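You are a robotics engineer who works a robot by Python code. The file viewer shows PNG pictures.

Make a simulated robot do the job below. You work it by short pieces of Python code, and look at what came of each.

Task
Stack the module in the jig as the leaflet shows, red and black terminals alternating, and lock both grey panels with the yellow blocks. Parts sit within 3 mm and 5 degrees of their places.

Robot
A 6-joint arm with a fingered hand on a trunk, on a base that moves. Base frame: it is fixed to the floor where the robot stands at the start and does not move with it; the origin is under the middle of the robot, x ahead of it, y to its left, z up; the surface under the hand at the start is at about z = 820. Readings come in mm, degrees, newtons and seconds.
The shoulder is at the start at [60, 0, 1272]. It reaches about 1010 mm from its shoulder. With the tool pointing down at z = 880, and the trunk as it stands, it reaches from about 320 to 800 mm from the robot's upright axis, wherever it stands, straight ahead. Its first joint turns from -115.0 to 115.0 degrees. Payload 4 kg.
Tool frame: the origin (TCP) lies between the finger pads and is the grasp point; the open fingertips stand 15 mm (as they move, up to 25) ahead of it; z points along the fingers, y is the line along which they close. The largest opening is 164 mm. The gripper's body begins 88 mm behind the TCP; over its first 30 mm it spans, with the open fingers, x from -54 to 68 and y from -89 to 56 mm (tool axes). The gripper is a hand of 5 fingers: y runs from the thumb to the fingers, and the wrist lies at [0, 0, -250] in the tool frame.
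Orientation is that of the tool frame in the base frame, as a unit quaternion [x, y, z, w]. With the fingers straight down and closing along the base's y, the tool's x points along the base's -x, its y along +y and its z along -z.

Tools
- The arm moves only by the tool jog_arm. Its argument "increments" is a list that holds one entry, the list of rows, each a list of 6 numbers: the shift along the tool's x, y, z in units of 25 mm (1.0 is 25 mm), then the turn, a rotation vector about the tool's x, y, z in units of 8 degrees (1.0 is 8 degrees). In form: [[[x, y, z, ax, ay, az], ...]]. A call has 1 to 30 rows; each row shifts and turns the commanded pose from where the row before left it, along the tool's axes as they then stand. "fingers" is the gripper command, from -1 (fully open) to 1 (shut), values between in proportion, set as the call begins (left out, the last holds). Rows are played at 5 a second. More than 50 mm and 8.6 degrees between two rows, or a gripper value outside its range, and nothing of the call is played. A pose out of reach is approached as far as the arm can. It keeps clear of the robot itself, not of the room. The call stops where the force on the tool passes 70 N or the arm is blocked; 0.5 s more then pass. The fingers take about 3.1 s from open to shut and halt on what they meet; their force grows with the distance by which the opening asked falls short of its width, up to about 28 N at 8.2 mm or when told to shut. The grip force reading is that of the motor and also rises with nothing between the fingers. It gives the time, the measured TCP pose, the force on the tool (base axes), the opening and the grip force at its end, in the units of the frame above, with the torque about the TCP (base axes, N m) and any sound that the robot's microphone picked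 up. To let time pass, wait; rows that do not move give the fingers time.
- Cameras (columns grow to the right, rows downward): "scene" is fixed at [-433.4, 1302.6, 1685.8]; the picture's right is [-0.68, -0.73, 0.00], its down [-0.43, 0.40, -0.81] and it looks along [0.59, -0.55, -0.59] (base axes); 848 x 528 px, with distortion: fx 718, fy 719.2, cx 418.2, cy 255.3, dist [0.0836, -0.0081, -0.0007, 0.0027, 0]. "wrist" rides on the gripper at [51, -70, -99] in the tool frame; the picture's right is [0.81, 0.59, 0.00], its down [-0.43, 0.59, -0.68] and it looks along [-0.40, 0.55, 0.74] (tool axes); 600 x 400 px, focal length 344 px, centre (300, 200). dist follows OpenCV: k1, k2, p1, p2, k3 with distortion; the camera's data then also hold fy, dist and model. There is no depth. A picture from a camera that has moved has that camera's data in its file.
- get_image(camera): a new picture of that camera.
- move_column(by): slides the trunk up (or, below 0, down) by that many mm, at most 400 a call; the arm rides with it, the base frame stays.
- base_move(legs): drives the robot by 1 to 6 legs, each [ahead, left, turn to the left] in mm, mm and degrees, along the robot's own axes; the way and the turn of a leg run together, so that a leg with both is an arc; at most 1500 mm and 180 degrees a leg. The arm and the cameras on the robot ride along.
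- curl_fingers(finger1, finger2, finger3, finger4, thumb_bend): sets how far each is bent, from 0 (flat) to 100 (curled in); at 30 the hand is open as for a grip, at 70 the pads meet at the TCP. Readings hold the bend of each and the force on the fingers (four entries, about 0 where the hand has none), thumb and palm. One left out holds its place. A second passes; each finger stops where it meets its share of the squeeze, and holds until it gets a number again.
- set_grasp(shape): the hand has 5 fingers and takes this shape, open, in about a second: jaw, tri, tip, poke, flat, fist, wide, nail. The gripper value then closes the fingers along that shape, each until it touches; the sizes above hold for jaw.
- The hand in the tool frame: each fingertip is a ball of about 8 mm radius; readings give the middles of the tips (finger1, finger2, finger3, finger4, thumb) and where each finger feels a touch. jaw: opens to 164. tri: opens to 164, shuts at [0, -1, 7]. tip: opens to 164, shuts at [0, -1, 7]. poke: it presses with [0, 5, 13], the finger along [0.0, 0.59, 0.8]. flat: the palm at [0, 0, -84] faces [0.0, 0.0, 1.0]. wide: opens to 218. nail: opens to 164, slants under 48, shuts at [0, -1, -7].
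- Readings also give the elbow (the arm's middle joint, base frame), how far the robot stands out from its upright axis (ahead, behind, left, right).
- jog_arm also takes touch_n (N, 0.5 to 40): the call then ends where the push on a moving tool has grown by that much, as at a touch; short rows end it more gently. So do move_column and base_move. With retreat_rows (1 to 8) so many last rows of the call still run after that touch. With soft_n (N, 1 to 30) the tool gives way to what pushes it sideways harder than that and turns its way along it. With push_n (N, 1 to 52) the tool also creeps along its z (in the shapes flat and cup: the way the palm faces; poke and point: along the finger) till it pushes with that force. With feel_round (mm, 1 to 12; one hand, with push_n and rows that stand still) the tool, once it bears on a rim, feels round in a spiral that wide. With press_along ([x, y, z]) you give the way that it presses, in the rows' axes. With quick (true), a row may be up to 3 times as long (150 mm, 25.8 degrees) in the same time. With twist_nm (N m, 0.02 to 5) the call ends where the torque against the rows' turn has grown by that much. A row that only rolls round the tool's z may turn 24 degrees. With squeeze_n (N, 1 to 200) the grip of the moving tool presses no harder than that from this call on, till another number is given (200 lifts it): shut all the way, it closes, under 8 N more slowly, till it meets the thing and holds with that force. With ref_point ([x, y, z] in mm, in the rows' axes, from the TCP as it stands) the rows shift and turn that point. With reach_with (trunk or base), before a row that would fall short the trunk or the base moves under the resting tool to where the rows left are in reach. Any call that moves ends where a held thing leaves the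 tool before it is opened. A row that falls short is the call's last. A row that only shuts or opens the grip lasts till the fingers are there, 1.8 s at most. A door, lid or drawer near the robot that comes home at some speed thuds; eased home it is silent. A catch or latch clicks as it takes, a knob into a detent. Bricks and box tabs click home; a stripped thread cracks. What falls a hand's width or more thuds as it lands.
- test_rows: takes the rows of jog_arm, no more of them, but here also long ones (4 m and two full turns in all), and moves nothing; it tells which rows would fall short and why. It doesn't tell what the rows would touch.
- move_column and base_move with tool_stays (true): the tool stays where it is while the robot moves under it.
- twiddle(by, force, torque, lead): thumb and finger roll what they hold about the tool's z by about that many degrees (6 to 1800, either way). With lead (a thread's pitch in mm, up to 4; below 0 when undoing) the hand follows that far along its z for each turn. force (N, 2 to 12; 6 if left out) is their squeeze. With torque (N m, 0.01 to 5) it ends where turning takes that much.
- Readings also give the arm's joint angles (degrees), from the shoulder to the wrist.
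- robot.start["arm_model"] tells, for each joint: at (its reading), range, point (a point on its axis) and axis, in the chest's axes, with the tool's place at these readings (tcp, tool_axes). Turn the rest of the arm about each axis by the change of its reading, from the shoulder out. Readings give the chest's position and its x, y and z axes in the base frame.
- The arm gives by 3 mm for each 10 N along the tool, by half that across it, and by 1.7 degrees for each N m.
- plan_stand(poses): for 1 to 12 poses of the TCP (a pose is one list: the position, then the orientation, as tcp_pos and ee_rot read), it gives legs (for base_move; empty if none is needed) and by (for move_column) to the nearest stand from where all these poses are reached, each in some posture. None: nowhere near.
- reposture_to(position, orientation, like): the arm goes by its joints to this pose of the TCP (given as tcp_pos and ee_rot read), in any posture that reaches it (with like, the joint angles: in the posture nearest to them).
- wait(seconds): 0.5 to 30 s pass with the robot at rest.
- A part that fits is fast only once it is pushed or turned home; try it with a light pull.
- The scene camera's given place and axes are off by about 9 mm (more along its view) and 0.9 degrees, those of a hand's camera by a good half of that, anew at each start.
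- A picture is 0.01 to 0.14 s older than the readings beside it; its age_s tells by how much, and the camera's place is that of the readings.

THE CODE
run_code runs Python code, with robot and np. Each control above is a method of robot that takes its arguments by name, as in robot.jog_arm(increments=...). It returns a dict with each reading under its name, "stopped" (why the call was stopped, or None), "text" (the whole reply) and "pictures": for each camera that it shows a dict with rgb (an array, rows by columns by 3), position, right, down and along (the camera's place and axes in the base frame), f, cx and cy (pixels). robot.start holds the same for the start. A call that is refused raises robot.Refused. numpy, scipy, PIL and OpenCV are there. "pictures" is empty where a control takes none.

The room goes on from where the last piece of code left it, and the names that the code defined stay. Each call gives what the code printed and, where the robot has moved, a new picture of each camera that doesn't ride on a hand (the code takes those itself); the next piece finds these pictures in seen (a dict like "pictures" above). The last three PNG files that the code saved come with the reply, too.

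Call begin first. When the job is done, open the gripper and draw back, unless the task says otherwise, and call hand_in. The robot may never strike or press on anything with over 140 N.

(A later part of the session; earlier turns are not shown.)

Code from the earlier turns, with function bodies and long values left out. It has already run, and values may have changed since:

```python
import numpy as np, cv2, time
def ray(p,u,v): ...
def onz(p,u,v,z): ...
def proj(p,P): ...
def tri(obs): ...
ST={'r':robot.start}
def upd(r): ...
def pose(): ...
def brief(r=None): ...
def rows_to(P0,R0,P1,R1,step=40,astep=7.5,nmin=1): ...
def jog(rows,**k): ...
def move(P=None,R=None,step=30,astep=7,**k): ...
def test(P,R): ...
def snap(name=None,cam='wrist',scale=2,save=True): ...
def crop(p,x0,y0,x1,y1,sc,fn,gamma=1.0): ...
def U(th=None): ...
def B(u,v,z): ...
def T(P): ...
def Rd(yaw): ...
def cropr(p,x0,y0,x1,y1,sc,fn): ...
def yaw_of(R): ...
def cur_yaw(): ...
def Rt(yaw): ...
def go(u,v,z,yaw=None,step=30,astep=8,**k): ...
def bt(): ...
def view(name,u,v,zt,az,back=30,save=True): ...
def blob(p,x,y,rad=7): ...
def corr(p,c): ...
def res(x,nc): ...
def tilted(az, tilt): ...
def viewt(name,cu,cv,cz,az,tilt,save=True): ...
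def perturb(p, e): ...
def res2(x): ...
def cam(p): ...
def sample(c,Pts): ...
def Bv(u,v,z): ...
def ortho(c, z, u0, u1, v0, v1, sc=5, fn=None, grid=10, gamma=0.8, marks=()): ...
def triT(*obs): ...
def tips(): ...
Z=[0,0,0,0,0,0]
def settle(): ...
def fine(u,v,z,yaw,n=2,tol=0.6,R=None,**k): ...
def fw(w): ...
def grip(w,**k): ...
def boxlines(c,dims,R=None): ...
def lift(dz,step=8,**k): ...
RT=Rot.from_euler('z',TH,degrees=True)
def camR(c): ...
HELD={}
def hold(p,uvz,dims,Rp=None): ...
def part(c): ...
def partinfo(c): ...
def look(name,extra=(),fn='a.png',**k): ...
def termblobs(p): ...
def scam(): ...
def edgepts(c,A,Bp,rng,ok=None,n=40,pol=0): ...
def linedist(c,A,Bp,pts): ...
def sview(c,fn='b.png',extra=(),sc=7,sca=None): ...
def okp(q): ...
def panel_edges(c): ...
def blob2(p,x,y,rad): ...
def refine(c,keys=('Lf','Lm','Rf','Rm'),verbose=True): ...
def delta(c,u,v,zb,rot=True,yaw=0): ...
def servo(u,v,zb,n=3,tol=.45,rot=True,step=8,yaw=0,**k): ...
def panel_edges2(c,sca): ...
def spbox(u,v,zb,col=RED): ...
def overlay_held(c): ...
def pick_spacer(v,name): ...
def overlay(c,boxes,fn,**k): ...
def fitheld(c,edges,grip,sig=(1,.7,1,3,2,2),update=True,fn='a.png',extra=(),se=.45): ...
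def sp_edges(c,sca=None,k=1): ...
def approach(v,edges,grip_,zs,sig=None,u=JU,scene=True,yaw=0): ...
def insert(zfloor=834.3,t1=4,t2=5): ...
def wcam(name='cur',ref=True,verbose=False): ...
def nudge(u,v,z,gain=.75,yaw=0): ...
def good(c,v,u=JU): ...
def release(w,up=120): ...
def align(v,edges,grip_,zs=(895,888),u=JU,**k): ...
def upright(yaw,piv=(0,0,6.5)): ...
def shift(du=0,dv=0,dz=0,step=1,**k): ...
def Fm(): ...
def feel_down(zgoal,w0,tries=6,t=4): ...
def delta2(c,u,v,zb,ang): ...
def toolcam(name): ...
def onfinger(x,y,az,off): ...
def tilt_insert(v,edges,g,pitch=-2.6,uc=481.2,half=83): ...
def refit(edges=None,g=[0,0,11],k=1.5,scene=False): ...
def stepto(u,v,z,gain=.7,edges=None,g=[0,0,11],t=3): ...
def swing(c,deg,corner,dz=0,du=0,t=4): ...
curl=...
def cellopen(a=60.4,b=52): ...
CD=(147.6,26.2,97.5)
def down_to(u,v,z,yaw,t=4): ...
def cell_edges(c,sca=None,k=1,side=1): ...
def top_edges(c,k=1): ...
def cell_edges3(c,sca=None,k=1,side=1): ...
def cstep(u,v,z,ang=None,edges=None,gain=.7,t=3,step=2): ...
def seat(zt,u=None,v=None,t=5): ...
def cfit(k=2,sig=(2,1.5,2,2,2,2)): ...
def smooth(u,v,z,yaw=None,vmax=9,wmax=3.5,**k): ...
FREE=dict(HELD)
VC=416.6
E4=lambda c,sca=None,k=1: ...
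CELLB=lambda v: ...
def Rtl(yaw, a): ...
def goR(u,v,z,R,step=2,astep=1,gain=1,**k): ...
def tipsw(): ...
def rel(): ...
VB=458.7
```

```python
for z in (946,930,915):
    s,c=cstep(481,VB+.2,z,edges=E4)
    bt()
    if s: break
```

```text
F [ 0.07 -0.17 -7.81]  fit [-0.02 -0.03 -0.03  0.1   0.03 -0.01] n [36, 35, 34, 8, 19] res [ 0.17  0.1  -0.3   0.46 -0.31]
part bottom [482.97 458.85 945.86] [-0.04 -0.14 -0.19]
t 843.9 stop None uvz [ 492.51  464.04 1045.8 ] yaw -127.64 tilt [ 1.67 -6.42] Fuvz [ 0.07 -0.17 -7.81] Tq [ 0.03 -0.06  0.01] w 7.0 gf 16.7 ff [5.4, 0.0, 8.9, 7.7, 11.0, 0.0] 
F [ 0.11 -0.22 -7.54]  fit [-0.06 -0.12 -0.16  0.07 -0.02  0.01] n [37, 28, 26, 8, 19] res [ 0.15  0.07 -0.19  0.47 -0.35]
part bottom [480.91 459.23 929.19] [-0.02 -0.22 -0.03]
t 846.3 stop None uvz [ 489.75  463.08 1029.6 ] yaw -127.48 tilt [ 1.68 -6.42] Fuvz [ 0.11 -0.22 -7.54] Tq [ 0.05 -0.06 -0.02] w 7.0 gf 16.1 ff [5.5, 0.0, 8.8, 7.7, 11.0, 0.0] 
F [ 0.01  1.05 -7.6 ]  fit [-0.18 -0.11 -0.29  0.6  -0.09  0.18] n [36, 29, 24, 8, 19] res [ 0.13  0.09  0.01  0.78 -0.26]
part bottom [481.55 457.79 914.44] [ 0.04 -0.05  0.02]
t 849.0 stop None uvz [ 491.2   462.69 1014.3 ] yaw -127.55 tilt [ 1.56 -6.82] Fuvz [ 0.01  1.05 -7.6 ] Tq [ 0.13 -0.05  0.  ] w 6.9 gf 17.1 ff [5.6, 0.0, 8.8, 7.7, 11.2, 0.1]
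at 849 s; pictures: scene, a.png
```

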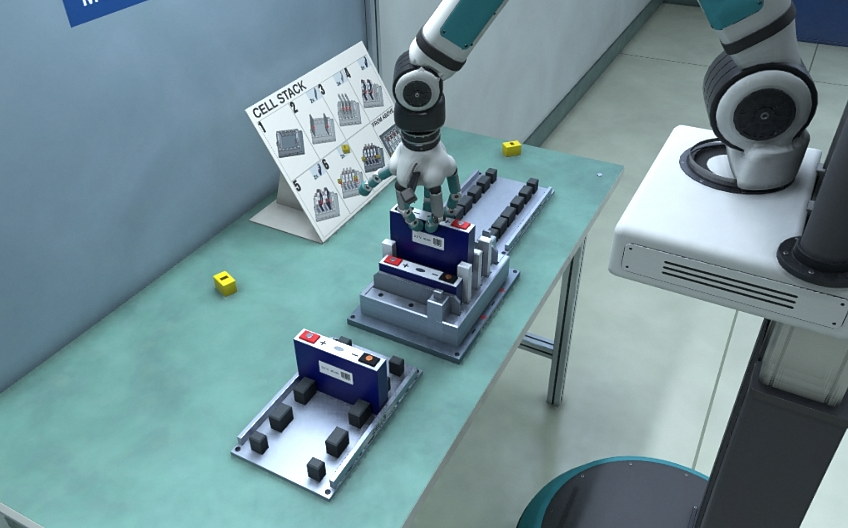

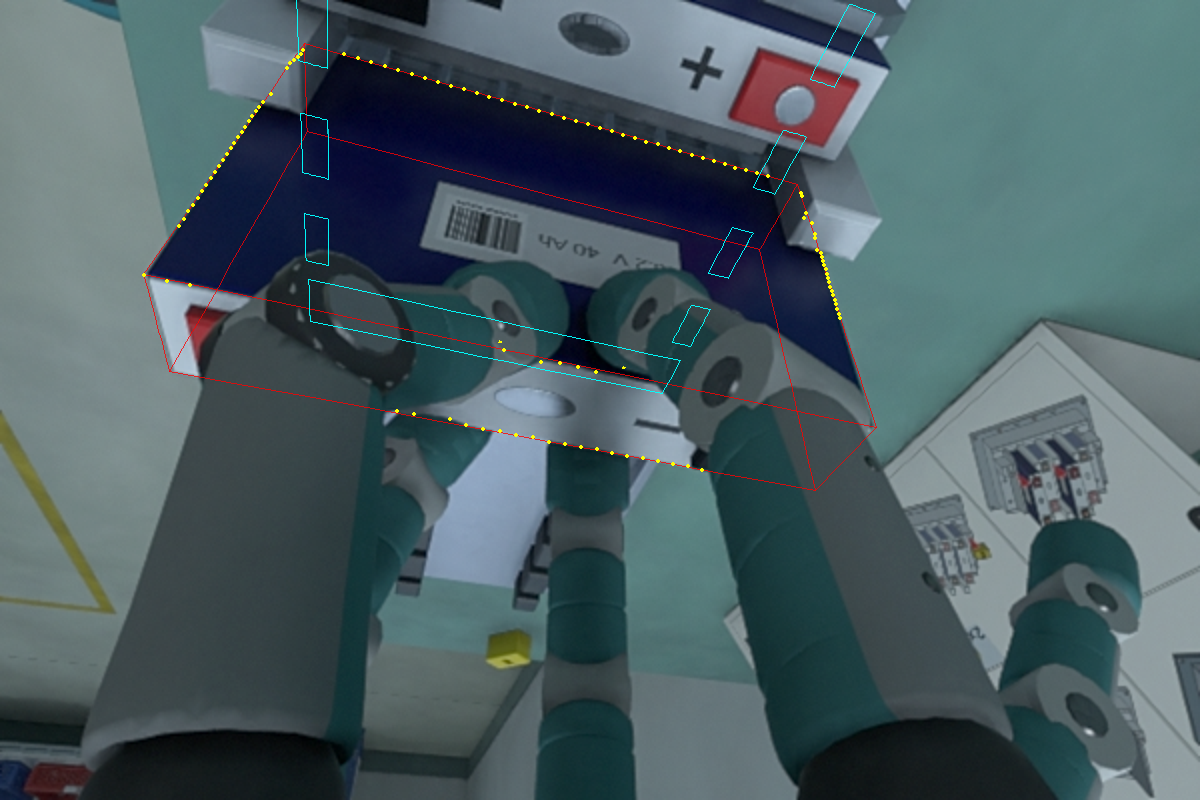

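```python
def guided(u,v,zs,t=3,step=2):
    for z in zs:
        Pn=T(pose()[0]); r=shift((u-Pn[0])*.6,(v-Pn[1])*.6,z-Pn[2],step=step,touch_n=t); settle(); bt()
        if r['stopped']: print('touch',T(np.array(r['force'])));return False
    return True
guided(490.6,463.5,(1003,992,983,975,968,958,950))
tipsw();snap('cur')
```

```text
t 851.2 stop None uvz [ 489.69  463.53 1001.1 ] yaw -127.55 tilt [ 1.56 -6.82] Fuvz [ 0.22  0.74 -7.68] Tq [ 0.12 -0.09  0.03] w 7.0 gf 16.8 ff [5.6, 0.0, 8.7, 7.5, 11.3, 0.0] 
t 853.0 stop None uvz [490.35 462.98 993.8 ] yaw -127.55 tilt [ 1.56 -6.82] Fuvz [ 0.19  0.62 -7.36] Tq [ 0.07 -0.07  0.03] w 7.0 gf 16.9 ff [5.6, 0.0, 8.8, 7.8, 11.3, 0.1] 
t 855.2 stop None uvz [490.59 465.23 984.1 ] yaw -127.55 tilt [ 1.56 -6.82] Fuvz [ 0.2   0.29 -7.89] Tq [ 0.08 -0.06 -0.01] w 6.4 gf 16.7 ff [5.4, 0.0, 8.6, 7.7, 11.5, 0.0] 
t 857.5 stop None uvz [491.53 463.95 977.2 ] yaw -127.55 tilt [ 1.56 -6.82] Fuvz [-0.93  0.93 -6.84] Tq [ 0.1  -0.05  0.  ] w 6.5 gf 16.8 ff [5.7, 0.0, 8.5, 7.7, 11.4, 0.0] 
touch [-1.29  0.55 -7.9 ]
[[496.2, 477.3, 966.2], [498.1, 438.8, 967.1], [468.0, 438.2, 966.3], [475.3, 476.4, 970.5]]
at 857 s; pictures: scene, cur.png
```

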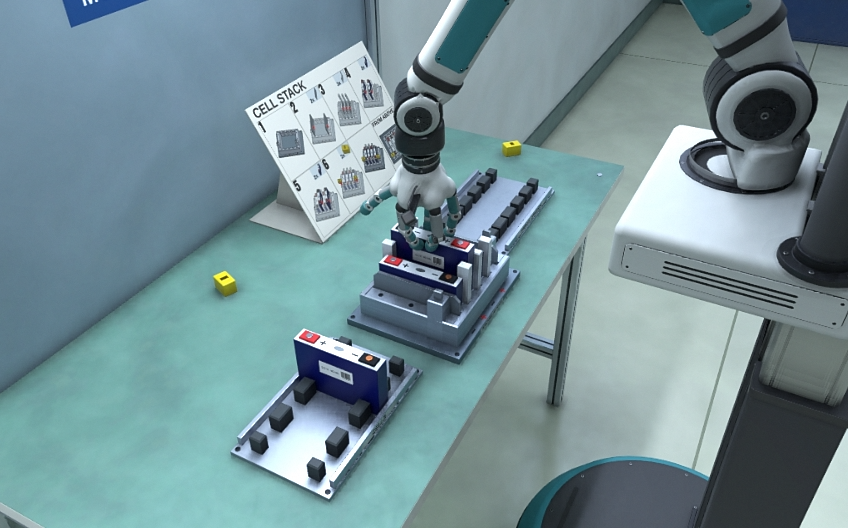

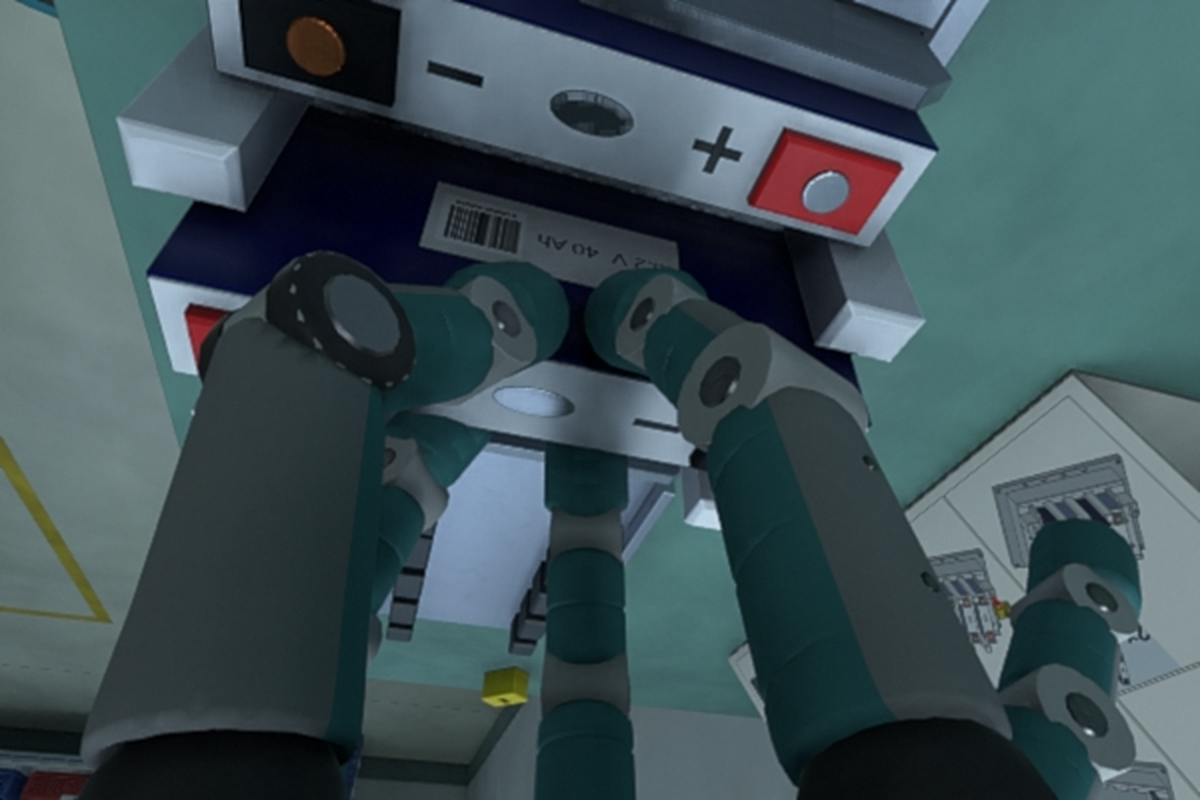

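```python
shift(-1.8,0.3,1.5,step=1);settle();bt()
guided(489.7,464.3,(973,968,960,952))
tipsw()
```

```text
t 859.1 stop None uvz [489.29 464.51 977.4 ] yaw -127.55 tilt [ 1.56 -6.82] Fuvz [ 0.66  0.85 -7.33] Tq [ 0.06 -0.05 -0.01] w 6.5 gf 16.6 ff [5.6, 0.1, 8.7, 7.7, 11.5, 0.0] 
t 860.8 stop None uvz [491.17 463.23 976.7 ] yaw -127.54 tilt [ 1.48 -6.96] Fuvz [ 1.49  1.16 -5.75] Tq [-0.01 -0.08  0.  ] w 6.5 gf 17.7 ff [5.3, 0.0, 9.3, 8.0, 12.4, 0.0] 
touch [ 1.21  0.43 -5.9 ]
[[495.9, 476.5, 965.6], [497.9, 437.2, 967.1], [467.6, 437.8, 965.9], [475.0, 475.7, 970.0]]
at 861 s; pictures: scene
```

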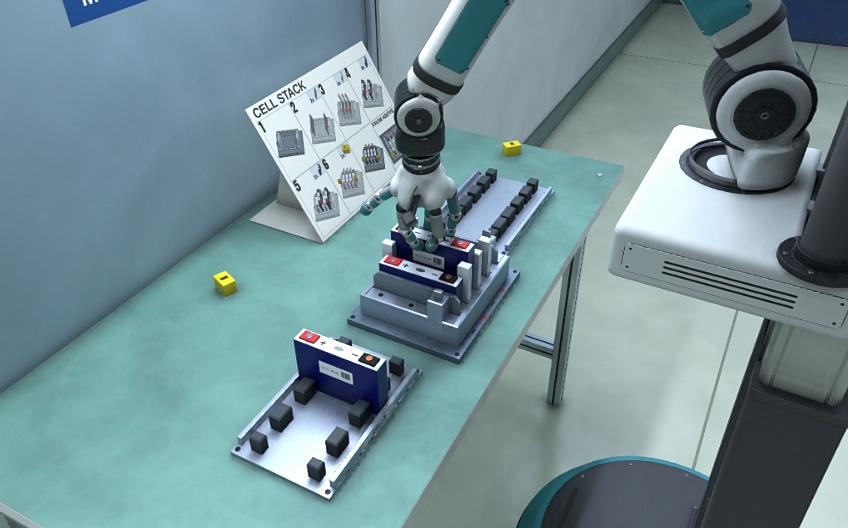

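```python
shift(-0.5,0.5,8,step=2);settle();bt()
c=refit(E4,[0,0,40])
guided(489.6,464.3,(981,))
c=refit(E4,[0,0,40])
```

```text
t 862.7 stop None uvz [489.81 462.96 983.5 ] yaw -127.55 tilt [ 1.56 -6.82] Fuvz [ 0.14  0.46 -7.61] Tq [ 0.08 -0.06 -0.05] w 6.4 gf 17.5 ff [5.4, 0.0, 9.1, 7.9, 12.1, 0.1] 
fit [-0.13 -0.22 -0.38  1.35 -0.5   0.7 ] n [13, 15, 15, 7, 16] res [-0.01  0.04  0.06  0.39 -0.17]
part bottom [479.95 459.19 883.48] [ 0.69 -0.43  0.59]
t 864.0 stop None uvz [489.09 463.94 981.  ] yaw -127.54 tilt [ 1.48 -6.96] Fuvz [ 0.08  0.01 -7.67] Tq [ 0.06 -0.08  0.  ] w 6.4 gf 17.1 ff [5.3, 0.0, 9.2, 8.1, 11.8, 0.1] 
fit [ 0.24 -0.09 -0.2   1.31 -0.13  0.37] n [12, 13, 13, 8, 19] res [ 1.27 -0.07 -0.19  0.31 -0.18]
part bottom [479.09 460.53 881.06] [ 0.53 -0.09  0.27]
at 864 s; pictures: scene, a.png
```

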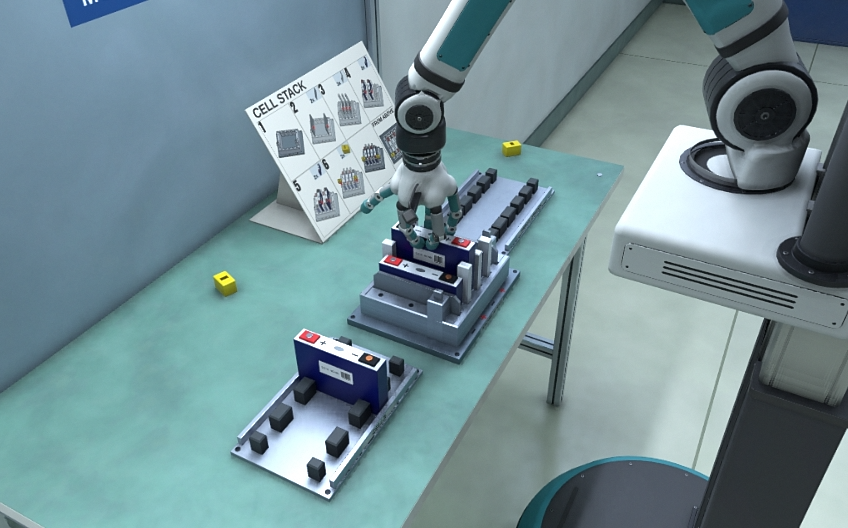

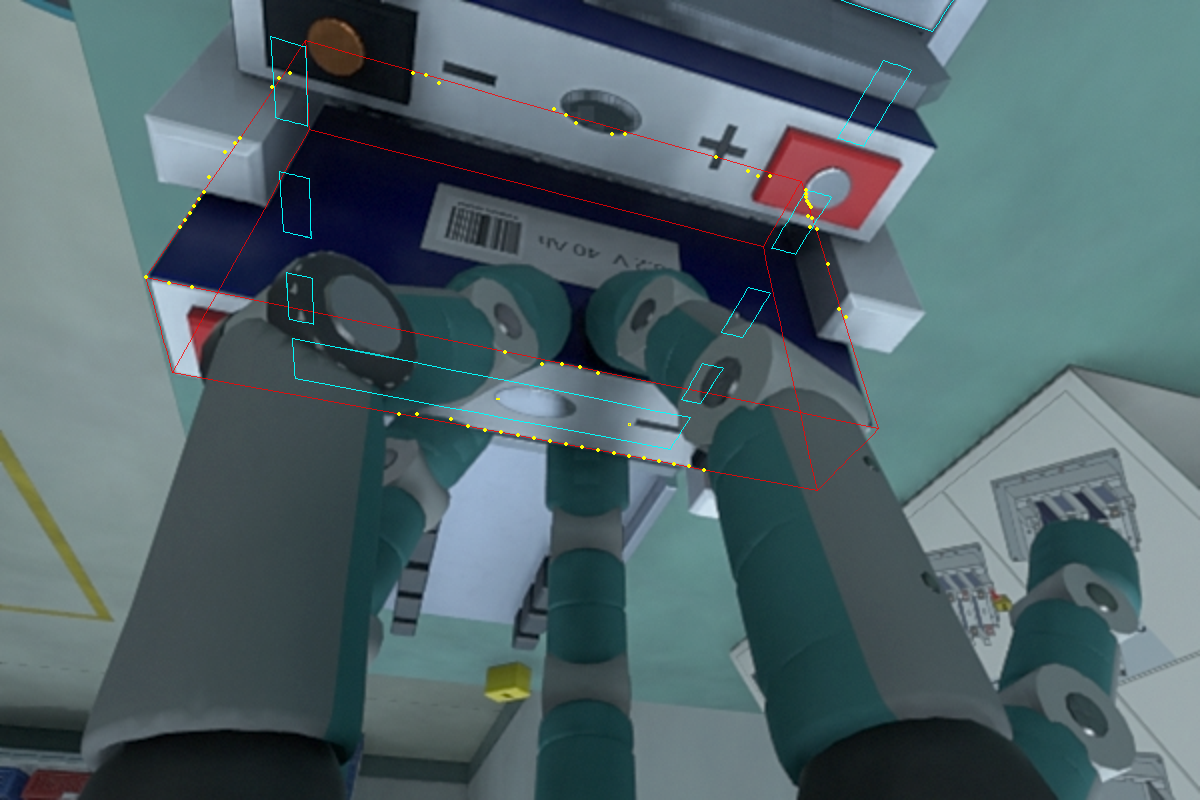

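```python
r=shift(0.6,0,-10,step=1,touch_n=4);print(r['stopped'],T(np.array(r['force'])));settle();bt()
```

```text
stopped in row 10: the force on the tool changed by as much as was asked; the commanded pose now lies on the row's line, as far along as the tool got [ 0.7   0.82 -6.  ]
t 866.9 stop None uvz [489.91 463.87 976.  ] yaw -127.54 tilt [ 1.48 -6.96] Fuvz [ 0.25  0.56 -6.89] Tq [ 0.03 -0.1  -0.02] w 6.5 gf 17.5 ff [5.1, 0.1, 9.2, 7.9, 12.4, 0.0]
at 867 s; pictures: scene
```

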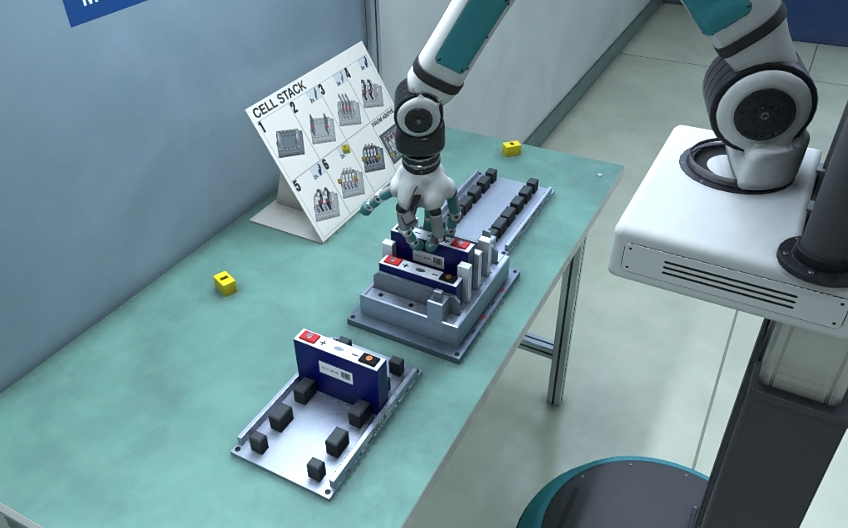

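```python
def FT():
    Fs=[];Ts=[]
    for i in range(3):
        settle();Fs.append(T(np.array(ST['r']['mean force'])));Ts.append(T(np.array(ST['r']['torque'])))
    return np.mean(Fs,0),np.mean(Ts,0)*1000
r=shift(0,0,-1.5,step=.75);print(FT());bt()
```

```text
(array([ 2.9 ,  1.1 , -3.43]), array([ 18.81, -17.05, -40.  ]))
t 869.1 stop None uvz [490.93 464.05 975.8 ] yaw -127.54 tilt [ 1.48 -6.96] Fuvz [ 2.97  1.13 -3.77] Tq [ 0.01 -0.03 -0.03] w 6.5 gf 17.9 ff [5.4, 0.1, 9.5, 8.0, 13.1, 0.1]
at 869 s; pictures: scene
```

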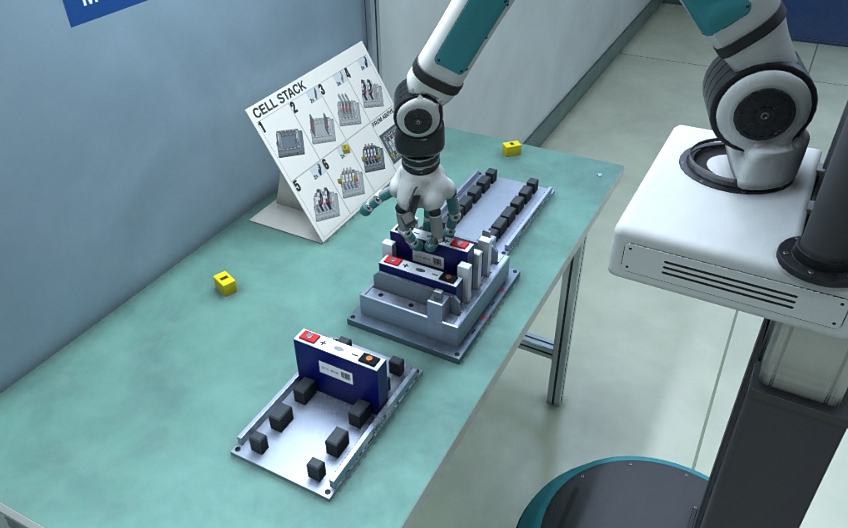

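```python
shift(0,0,8,step=2);settle();bt()
guided(492.0,464.2,(982,980.5))
r=shift(0.2,0,-10,step=1,touch_n=4);print(r['stopped'],T(np.array(r['force'])));settle();bt()
```

```text
t 870.7 stop None uvz [489.79 464.44 981.6 ] yaw -127.54 tilt [ 1.48 -6.96] Fuvz [-0.11  0.86 -7.44] Tq [ 0.04 -0.07 -0.01] w 6.4 gf 17.2 ff [5.1, 0.0, 9.2, 8.0, 12.2, 0.0] 
t 871.8 stop None uvz [490.05 464.57 982.1 ] yaw -127.55 tilt [ 1.56 -6.82] Fuvz [-0.56  1.2  -8.19] Tq [ 0.01 -0.06 -0.02] w 6.4 gf 17.1 ff [5.3, 0.1, 9.0, 7.9, 12.2, 0.0] 
t 873.0 stop None uvz [491.43 463.67 980.5 ] yaw -127.55 tilt [ 1.56 -6.82] Fuvz [-0.13  0.98 -7.48] Tq [ 0.04 -0.07 -0.03] w 6.4 gf 17.2 ff [5.3, 0.0, 8.9, 7.9, 12.3, 0.0] 
stopped in row 8: the force on the tool changed by as much as was asked; the commanded pose now lies on the row's line, as far along as the tool got [-0.69  0.45 -7.  ]
t 875.6 stop None uvz [492.17 465.21 977.7 ] yaw -127.54 tilt [ 1.48 -6.96] Fuvz [-0.49  0.66 -6.84] Tq [ 0.02 -0.09 -0.02] w 6.2 gf 16.8 ff [5.4, 0.0, 8.8, 7.7, 11.7, 0.0]
at 876 s; pictures: scene
```

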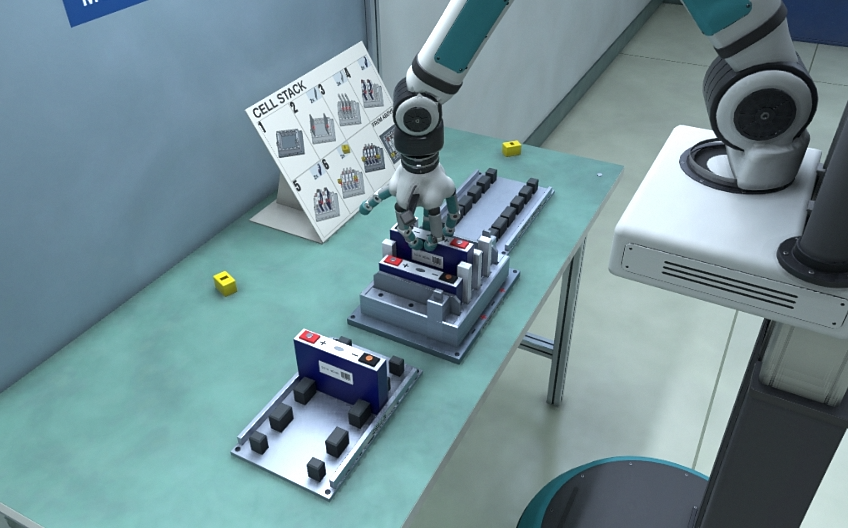

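```python
shift(-1.2,-0.3,4,step=1);settle();bt()
for z in (980,978,976,974,972,969):
    Pn=T(pose()[0]); r=shift((490.5-Pn[0])*.7,(464.6-Pn[1])*.4,z-Pn[2],step=.7,touch_n=4); F=Fm(); bt()
    if r['stopped'] or F[2]>-4.5: print('touch');break
```

```text
t 877.3 stop None uvz [489.37 463.21 981.3 ] yaw -127.55 tilt [ 1.56 -6.82] Fuvz [-0.02  0.46 -7.4 ] Tq [ 0.09 -0.08 -0.06] w 6.2 gf 16.9 ff [5.5, 0.0, 8.9, 7.7, 11.7, 0.0] 
t 878.9 stop None uvz [491.62 463.92 980.2 ] yaw -127.55 tilt [ 1.56 -6.82] Fuvz [-0.39  0.52 -7.6 ] Tq [ 0.07 -0.08  0.01] w 6.2 gf 16.6 ff [5.4, 0.0, 8.9, 7.9, 11.6, 0.0] 
t 880.3 stop None uvz [490.42 464.12 978.3 ] yaw -127.55 tilt [ 1.56 -6.82] Fuvz [-0.19  0.27 -7.36] Tq [ 0.09 -0.08 -0.02] w 6.2 gf 17.0 ff [5.4, 0.0, 9.0, 7.8, 11.6, 0.0] 
t 881.9 stop None uvz [490.71 464.66 976.9 ] yaw -127.54 tilt [ 1.48 -6.96] Fuvz [ 0.15  0.43 -7.3 ] Tq [ 0.04 -0.08 -0.01] w 6.2 gf 16.7 ff [5.1, 0.1, 9.1, 7.8, 11.5, 0.0] 
t 883.7 stop None uvz [490.36 464.25 970.5 ] yaw -127.54 tilt [ 1.48 -6.96] Fuvz [ 0.12 -0.19 -7.71] Tq [ 0.01 -0.07  0.  ] w 6.2 gf 16.7 ff [5.2, 0.1, 9.1, 7.9, 11.6, 0.0] 
t 885.0 stop None uvz [489.98 464.06 974.  ] yaw -127.54 tilt [ 1.48 -6.96] Fuvz [ 0.43 -0.04 -7.81] Tq [ 0.02 -0.07 -0.03] w 6.2 gf 17.0 ff [5.0, 0.1, 9.0, 7.9, 11.5, 0.1] 
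t 887.3 stop None uvz [491.23 465.54 967.8 ] yaw -127.63 tilt [ 1.38 -6.63] Fuvz [ 0.04 -0.3  -7.45] Tq [ 0.02 -0.1  -0.01] w 6.2 gf 17.0 ff [5.0, 0.1, 9.3, 7.8, 11.6, 0.0]
at 887 s; pictures: scene
```

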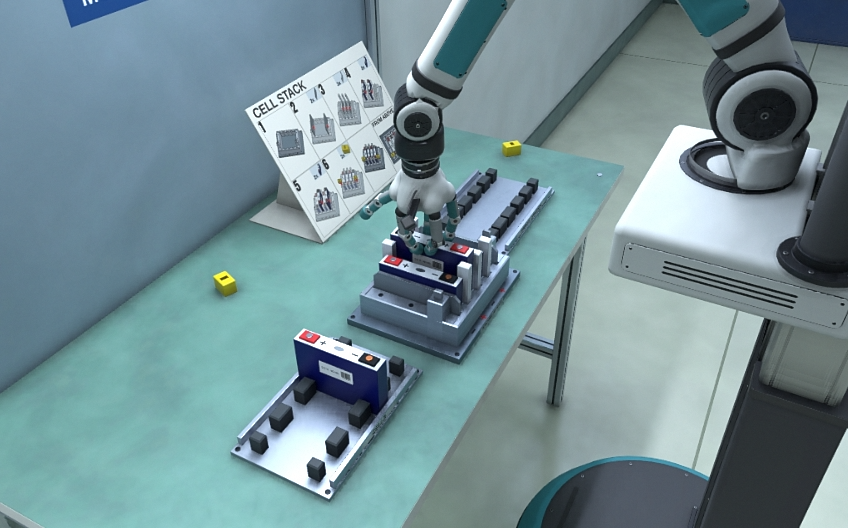

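```python
guided(490.6,464.3,(958,950,946))
tipsw()
for i in range(4):
    r=shift(0,0,-3,step=.75,touch_n=3);F=Fm();bt()
    if r['stopped'] or F[2]>-5.5: print('touch');break
tipsw();snap('cur')
```

```text
t 889.3 stop None uvz [489.78 462.86 957.5 ] yaw -127.57 tilt [ 1.24 -6.56] Fuvz [ 0.19  0.38 -7.52] Tq [ 0.06 -0.1  -0.05] w 5.6 gf 16.6 ff [5.2, 0.1, 8.9, 7.8, 12.0, 0.0] 
t 891.1 stop None uvz [491.15 464.71 950.7 ] yaw -127.63 tilt [ 1.38 -6.63] Fuvz [-0.38 -0.05 -7.4 ] Tq [-0.01 -0.07 -0.06] w 5.5 gf 16.8 ff [4.8, 0.0, 9.1, 7.9, 11.6, 0.0] 
t 892.5 stop None uvz [491.02 463.7  947.6 ] yaw -127.63 tilt [ 1.38 -6.63] Fuvz [-0.15  0.49 -7.76] Tq [ 0.03 -0.03 -0.03] w 5.5 gf 16.5 ff [4.9, 0.1, 8.8, 7.9, 12.0, 0.1] 
[[495.6, 475.1, 935.8], [497.4, 437.7, 938.3], [466.3, 437.8, 936.5], [474.9, 475.7, 941.0]]
t 894.0 stop None uvz [491.07 465.38 945.2 ] yaw -127.63 tilt [ 1.38 -6.63] Fuvz [-1.01 -0.1  -7.54] Tq [-0.02 -0.06 -0.03] w 5.5 gf 16.7 ff [4.8, 0.1, 9.0, 7.9, 11.7, 0.0] 
t 896.1 stop None uvz [490.43 465.39 941.3 ] yaw -127.63 tilt [ 1.38 -6.63] Fuvz [-0.55 -1.93 -6.58] Tq [ 0.06 -0.04 -0.01] w 5.4 gf 18.8 ff [8.4, 0.1, 9.5, 8.1, 10.9, 0.0] 
touch
[[495.0, 476.8, 929.5], [496.8, 439.4, 932.0], [465.7, 439.4, 930.2], [474.3, 477.4, 934.7]]
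at 896 s; pictures: scene, cur.png
```

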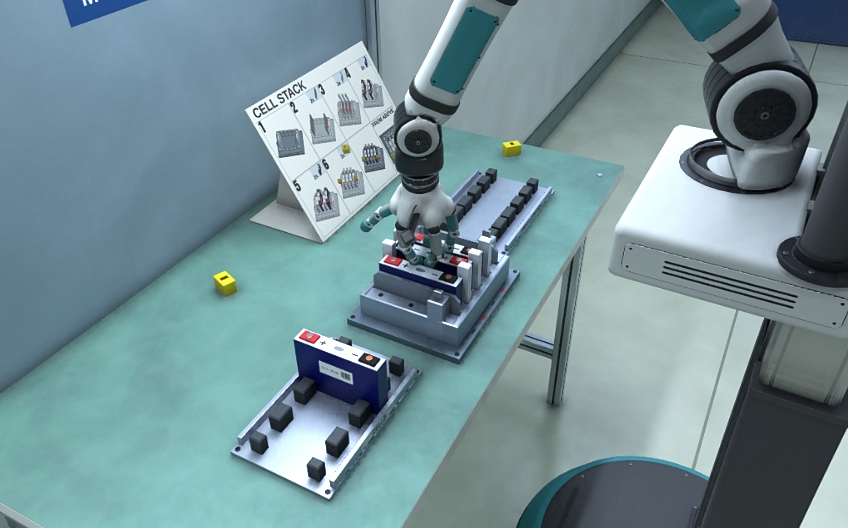

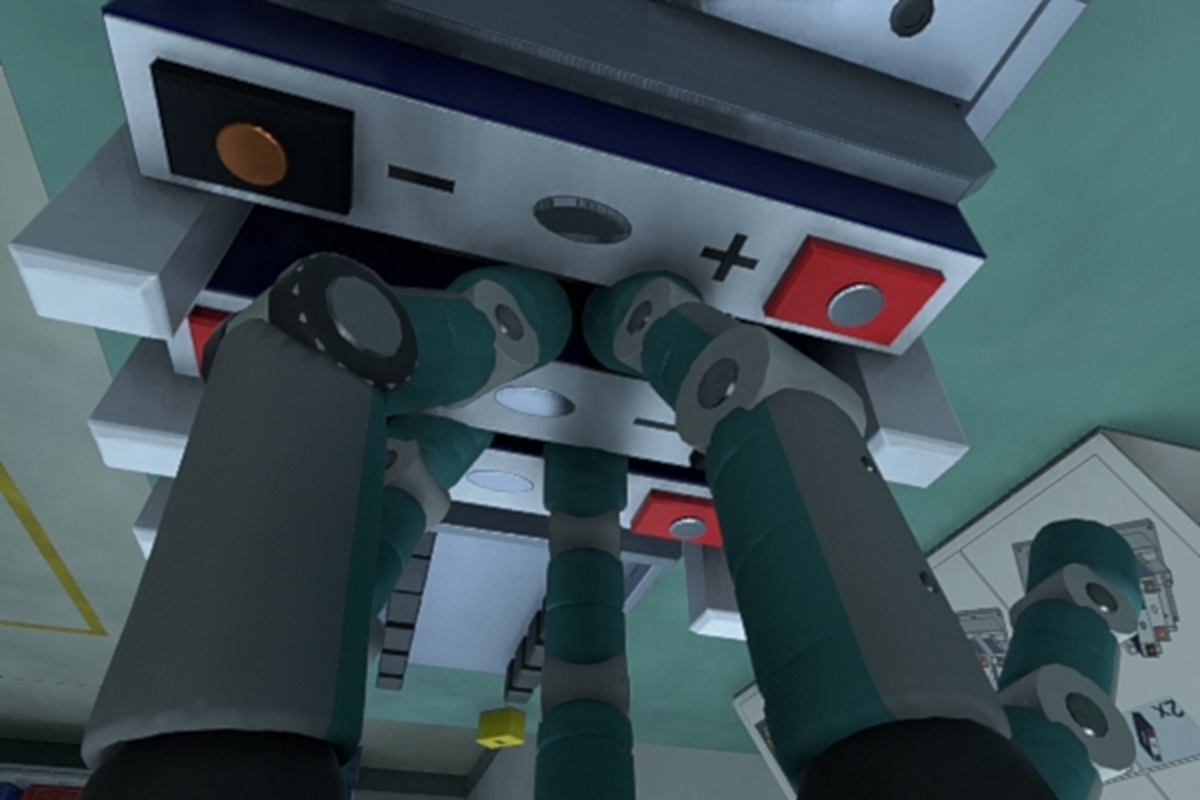

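```python
shift(0,-1,0,step=.5);settle();bt()
curl(finger1=65,finger3=60.5,thumb_bend=59.5,finger4=53);settle();bt();tips();tipsw()
snap('cur')
```

```text
t 897.1 stop None uvz [491.05 463.8  941.1 ] yaw -127.64 tilt [ 1.35 -6.52] Fuvz [-0.01  0.49 -7.07] Tq [ 0.04 -0.1  -0.01] w 5.4 gf 17.2 ff [6.2, 0.0, 8.9, 8.0, 11.7, 0.1] 
t 898.9 stop None uvz [490.44 462.95 942.  ] yaw -127.48 tilt [ 1.57 -6.46] Fuvz [ 0.64 -0.32  2.96] Tq [0.04 0.09 0.06] w 11.3 gf 1.9 ff [0.9, 0.0, 0.0, 0.9, 2.4, 0.0] 
fingers w 11.3 bend [68.0, 1.0, 61.0, 54.0, 60.0] tips [[13.2, -4.1, 6.3], [69.0, 94.8, -9.9], [-16.0, 22.2, 6.7], [-37.6, -9.5, 11.2], [0.6, -26.4, 6.2]]
[[495.5, 475.1, 934.4], [498.4, 436.1, 938.5], [460.2, 437.8, 932.7], [470.1, 478.7, 933.4]]
at 899 s; pictures: scene, cur.png
```

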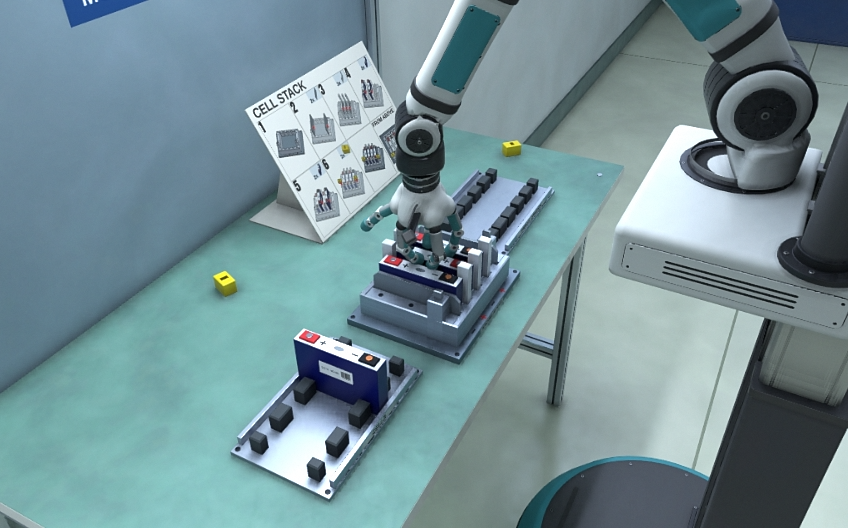

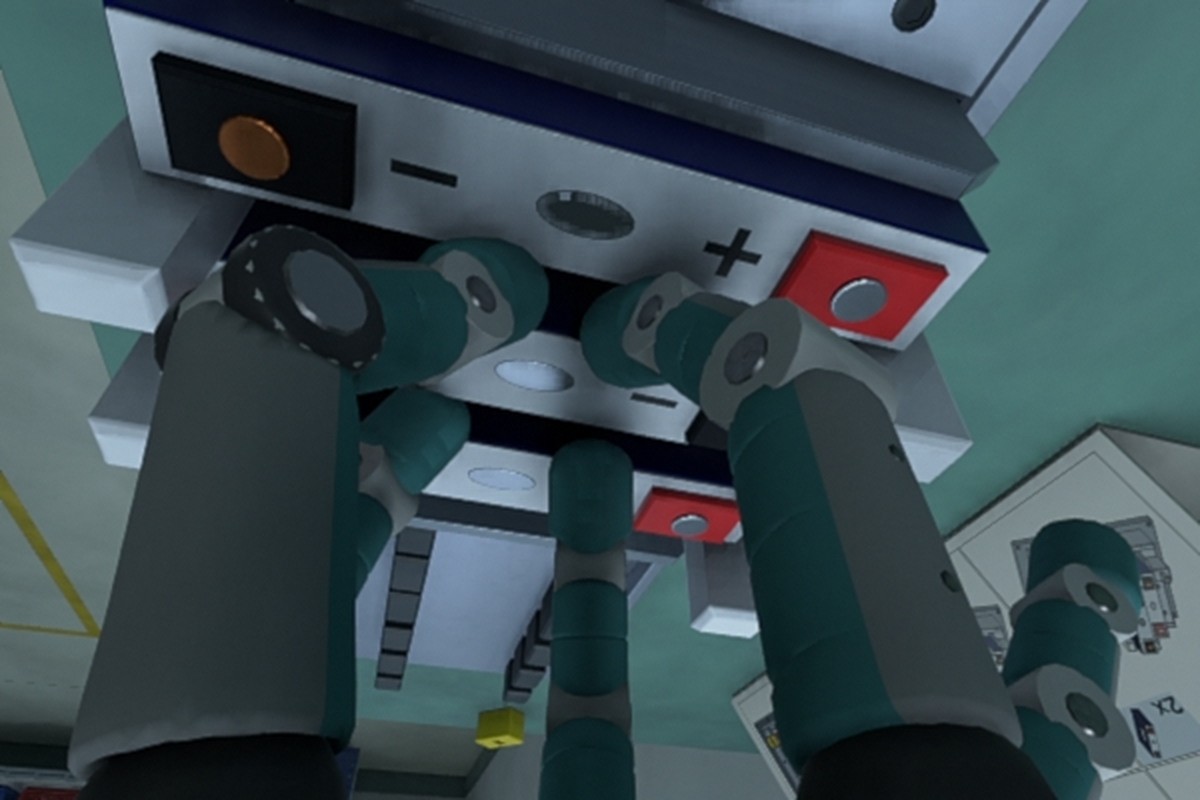

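```python
r=lift(20,step=4);bt()
lift(50,step=10);settle();bt()
cellopen();
c=wcam();overlay(c,[CELLB(VC),CELLB(VB),CELLB(500.65)],'a.png')
```

```text
t 900.4 stop None uvz [490.74 464.75 962.7 ] yaw -127.48 tilt [ 1.57 -6.46] Fuvz [ 0.57  0.12 -0.6 ] Tq [-0.01  0.    0.01] w 14.4 gf 0.0 ff [0.1, 0.0, 0.0, 0.0, 0.0, 0.1] 
t 902.4 stop None uvz [ 490.23  463.55 1012.2 ] yaw -127.48 tilt [ 1.57 -6.46] Fuvz [ 0.05 -0.35 -0.01] Tq [-0.02 -0.   -0.03] w 14.4 gf 0.1 ff [0.0, 0.0, 0.1, 0.0, 0.1, 0.1]
at 903 s; pictures: scene, a.png
```

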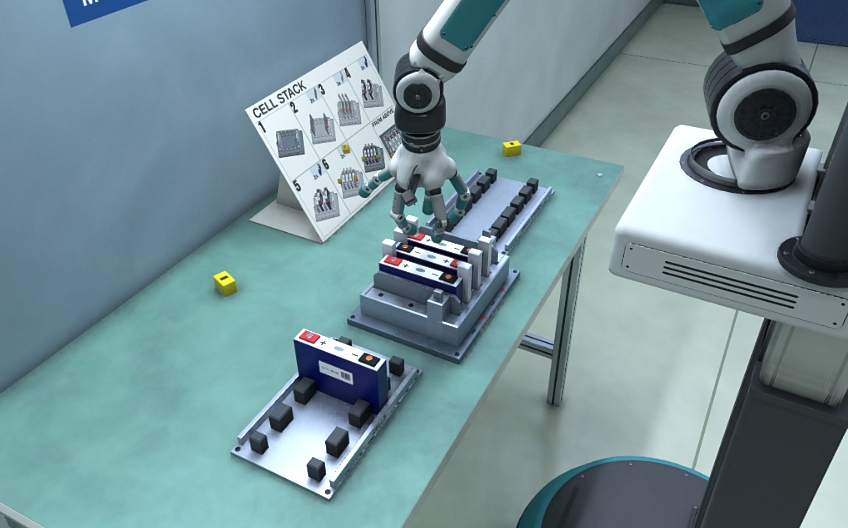

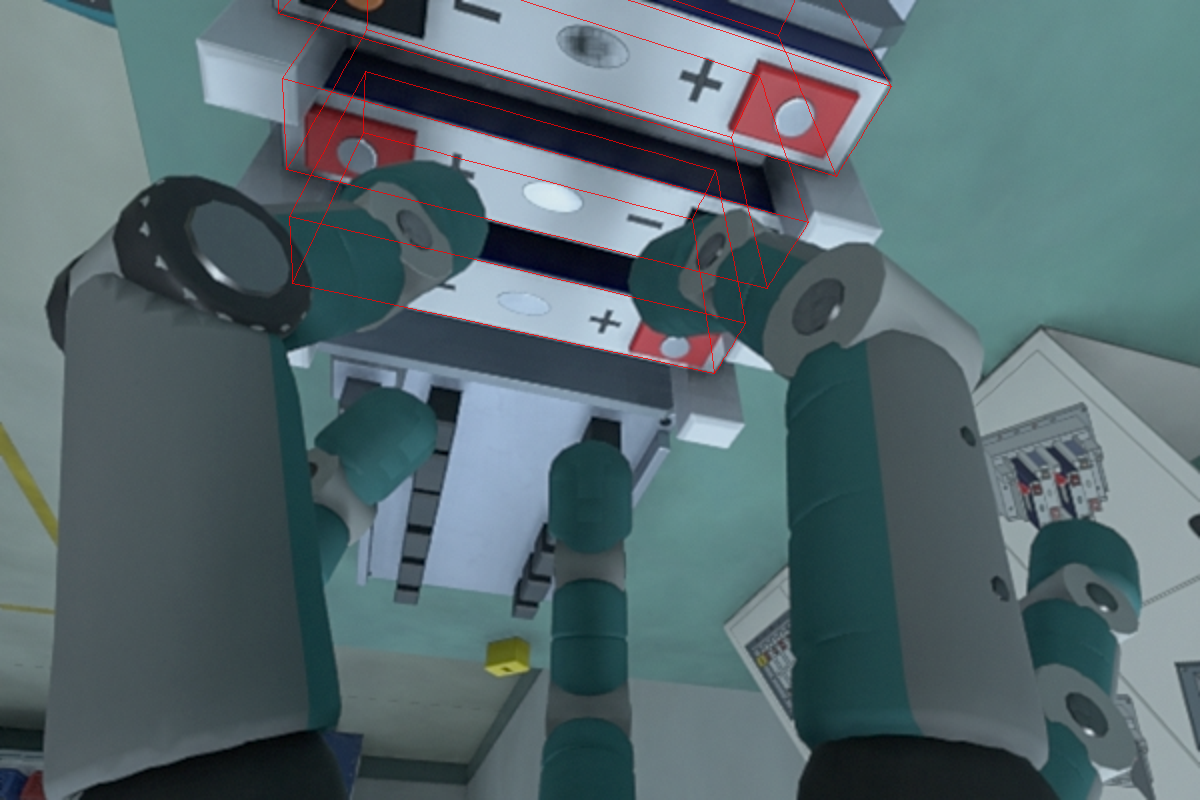

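```python
go(490,464,1075);upd(robot.set_grasp(shape='tri'));
go(501.2,720.2,1075,-180);grip(40);settle();bt();print(ST['r']['joint angles'])
go(501.2,720.2,965,-180,step=15);fine(501.2,720.2,965,-180);bt();tips()
c=wcam(ref=False)
hold('cur',(501.2,722.4,876.95),CD,RT)
fitheld(c,cell_edges3(c,None,2),[0,0,40],sig=(2,1.5,1,1,1,2))
```

```text
t 913.1 stop None uvz [ 500.6   720.05 1074.9 ] yaw -179.77 tilt [0.06 0.34] Fuvz [ 0.01 -0.12  0.3 ] Tq [0.   0.01 0.  ] w 39.7 gf 0.0 ff [0.0, 0.0, 0.0, 0.0, 0.1, 0.0] 
[-38.8, 32.8, 0.0, 95.7, 0.2, 51.0, 127.8]
t 917.4 stop None uvz [502.31 720.41 965.5 ] yaw -179.77 tilt [-0.11  0.02] Fuvz [ 0.28  0.17 -0.26] Tq [-0.02  0.01  0.  ] w 39.8 gf 0.0 ff [0.0, 0.1, 0.0, 0.0, 0.0, 0.0] 
tri w 39.8 bend [0.0, 60.0, 60.0, 0.0, 60.0] tips [[113.0, -36.2, -11.3], [16.3, 22.3, 6.7], [-15.8, 22.1, 6.4], [-112.9, -37.0, -11.2], [0.6, -27.8, 6.0]]
fit [ 0.78 -1.14  0.64 -0.31 -0.16 -0.1 ] n [19, 21, 18, 28] res [-0.01 -0.01 -0.03  0.11]
part bottom [502.23 720.78 828.84] [-0.31 -0.16 -0.1 ]
at 917 s; pictures: scene, a.png
```

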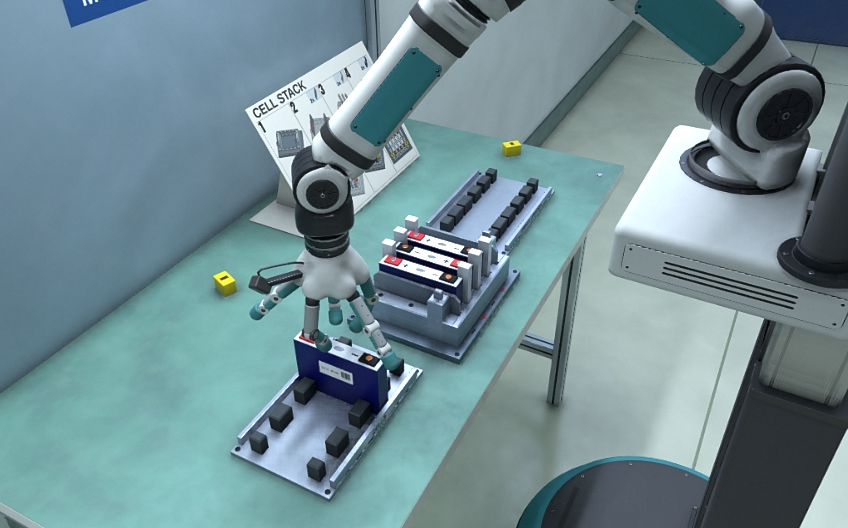

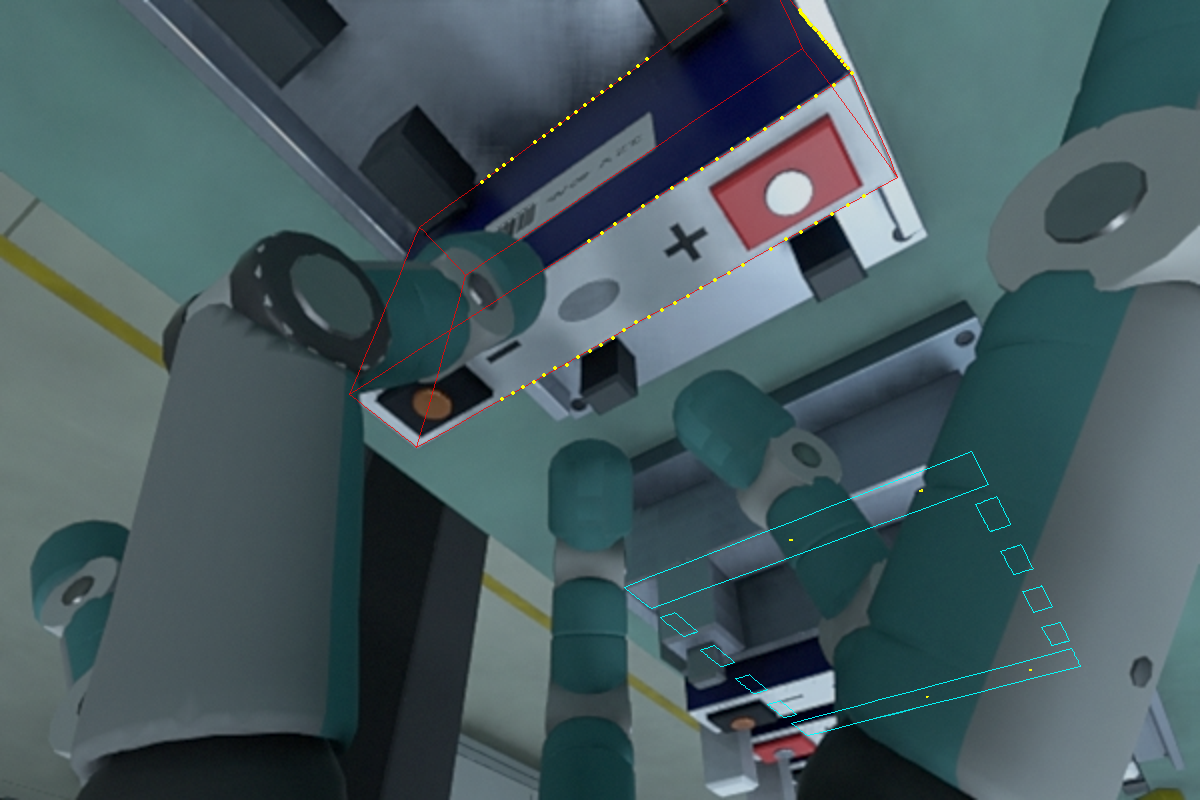

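```python
ok=down_to(501.7,719.3,924.3,-180);print(ok)
if ok:
    c=wcam(ref=False);hold('cur',(501.7,721.3,876.95),CD,RT);fitheld(c,cell_edges3(c,None,2),[0,0,40],sig=(2,1.5,1,1,1,2))
    jog([Z],fingers=1,squeeze_n=28);jog([Z]*3);settle();bt();tips()
    c=wcam(ref=False);fitheld(c,cell_edges3(c,None,2),[0,0,40],sig=(2,1.5,2,2,2,2))
    lift(12,step=2);print(Fm());bt();tips()
    c=wcam(ref=False);fitheld(c,cell_edges3(c,None,2),[0,0,40],sig=(2,1.5,2,2,2,2));rel()
```

```text
t 923.2 stop None uvz [500.68 718.44 926.3 ] yaw -180.36 tilt [ 0.17 -0.38] Fuvz [-0.25 -0.23 -0.46] Tq [-0.03  0.02  0.  ] w 39.8 gf 0.0 ff [0.0, 0.0, 0.0, 0.0, 0.0, 0.0] 
True
fit [-0.34 -0.04  0.3  -0.37 -0.   -0.07] n [24, 28, 15, 24] res [0.03 0.01 0.   0.06]
part bottom [501.36 720.69 828.5 ] [-0.37 -0.   -0.07]
t 926.8 stop None uvz [500.35 720.24 925.1 ] yaw -180.24 tilt [ 0.04 -0.47] Fuvz [-0.54 -0.37 -1.68] Tq [-0.04  0.01 -0.01] w 27.8 gf 28.0 ff [0.1, 13.7, 14.0, 0.0, 27.2, 0.1] 
tri w 27.8 bend [27.0, 65.0, 65.0, 27.0, 63.0] tips [[88.6, -28.6, 5.1], [11.1, 16.6, 6.4], [-10.7, 16.2, 5.2], [-88.6, -28.9, 4.5], [0.1, -20.4, 5.5]]
fit [ 0.05  0.17  0.9  -0.44  0.01  0.03] n [24, 29, 15, 23] res [0.01 0.03 0.01 0.01]
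part bottom [501.68 721.25 828.35] [-0.82  0.06 -0.03]
[-0.1  -0.39 -7.82]
t 929.0 stop None uvz [501.55 720.36 938.7 ] yaw -180.24 tilt [ 0.04 -0.47] Fuvz [-0.1  -0.39 -7.82] Tq [-0.03 -0.02 -0.01] w 26.4 gf 28.4 ff [0.1, 14.4, 14.6, 0.0, 29.1, 0.0] 
tri w 26.4 bend [27.0, 65.0, 65.0, 27.0, 63.0] tips [[88.6, -28.6, 5.1], [11.1, 16.6, 6.4], [-10.7, 16.2, 5.2], [-88.6, -28.9, 4.5], [0.8, -21.2, 6.7]]
fit [ 0.12  0.64 -0.42  0.21 -0.19  0.39] n [30, 31, 15, 26] res [ 0.16 -0.02  0.02 -0.01]
part bottom [502.23 721.73 841.89] [-0.72 -0.19  0.33]
top rel TCP [0.36 2.58 0.68]
at 929 s; pictures: scene, a.png
```

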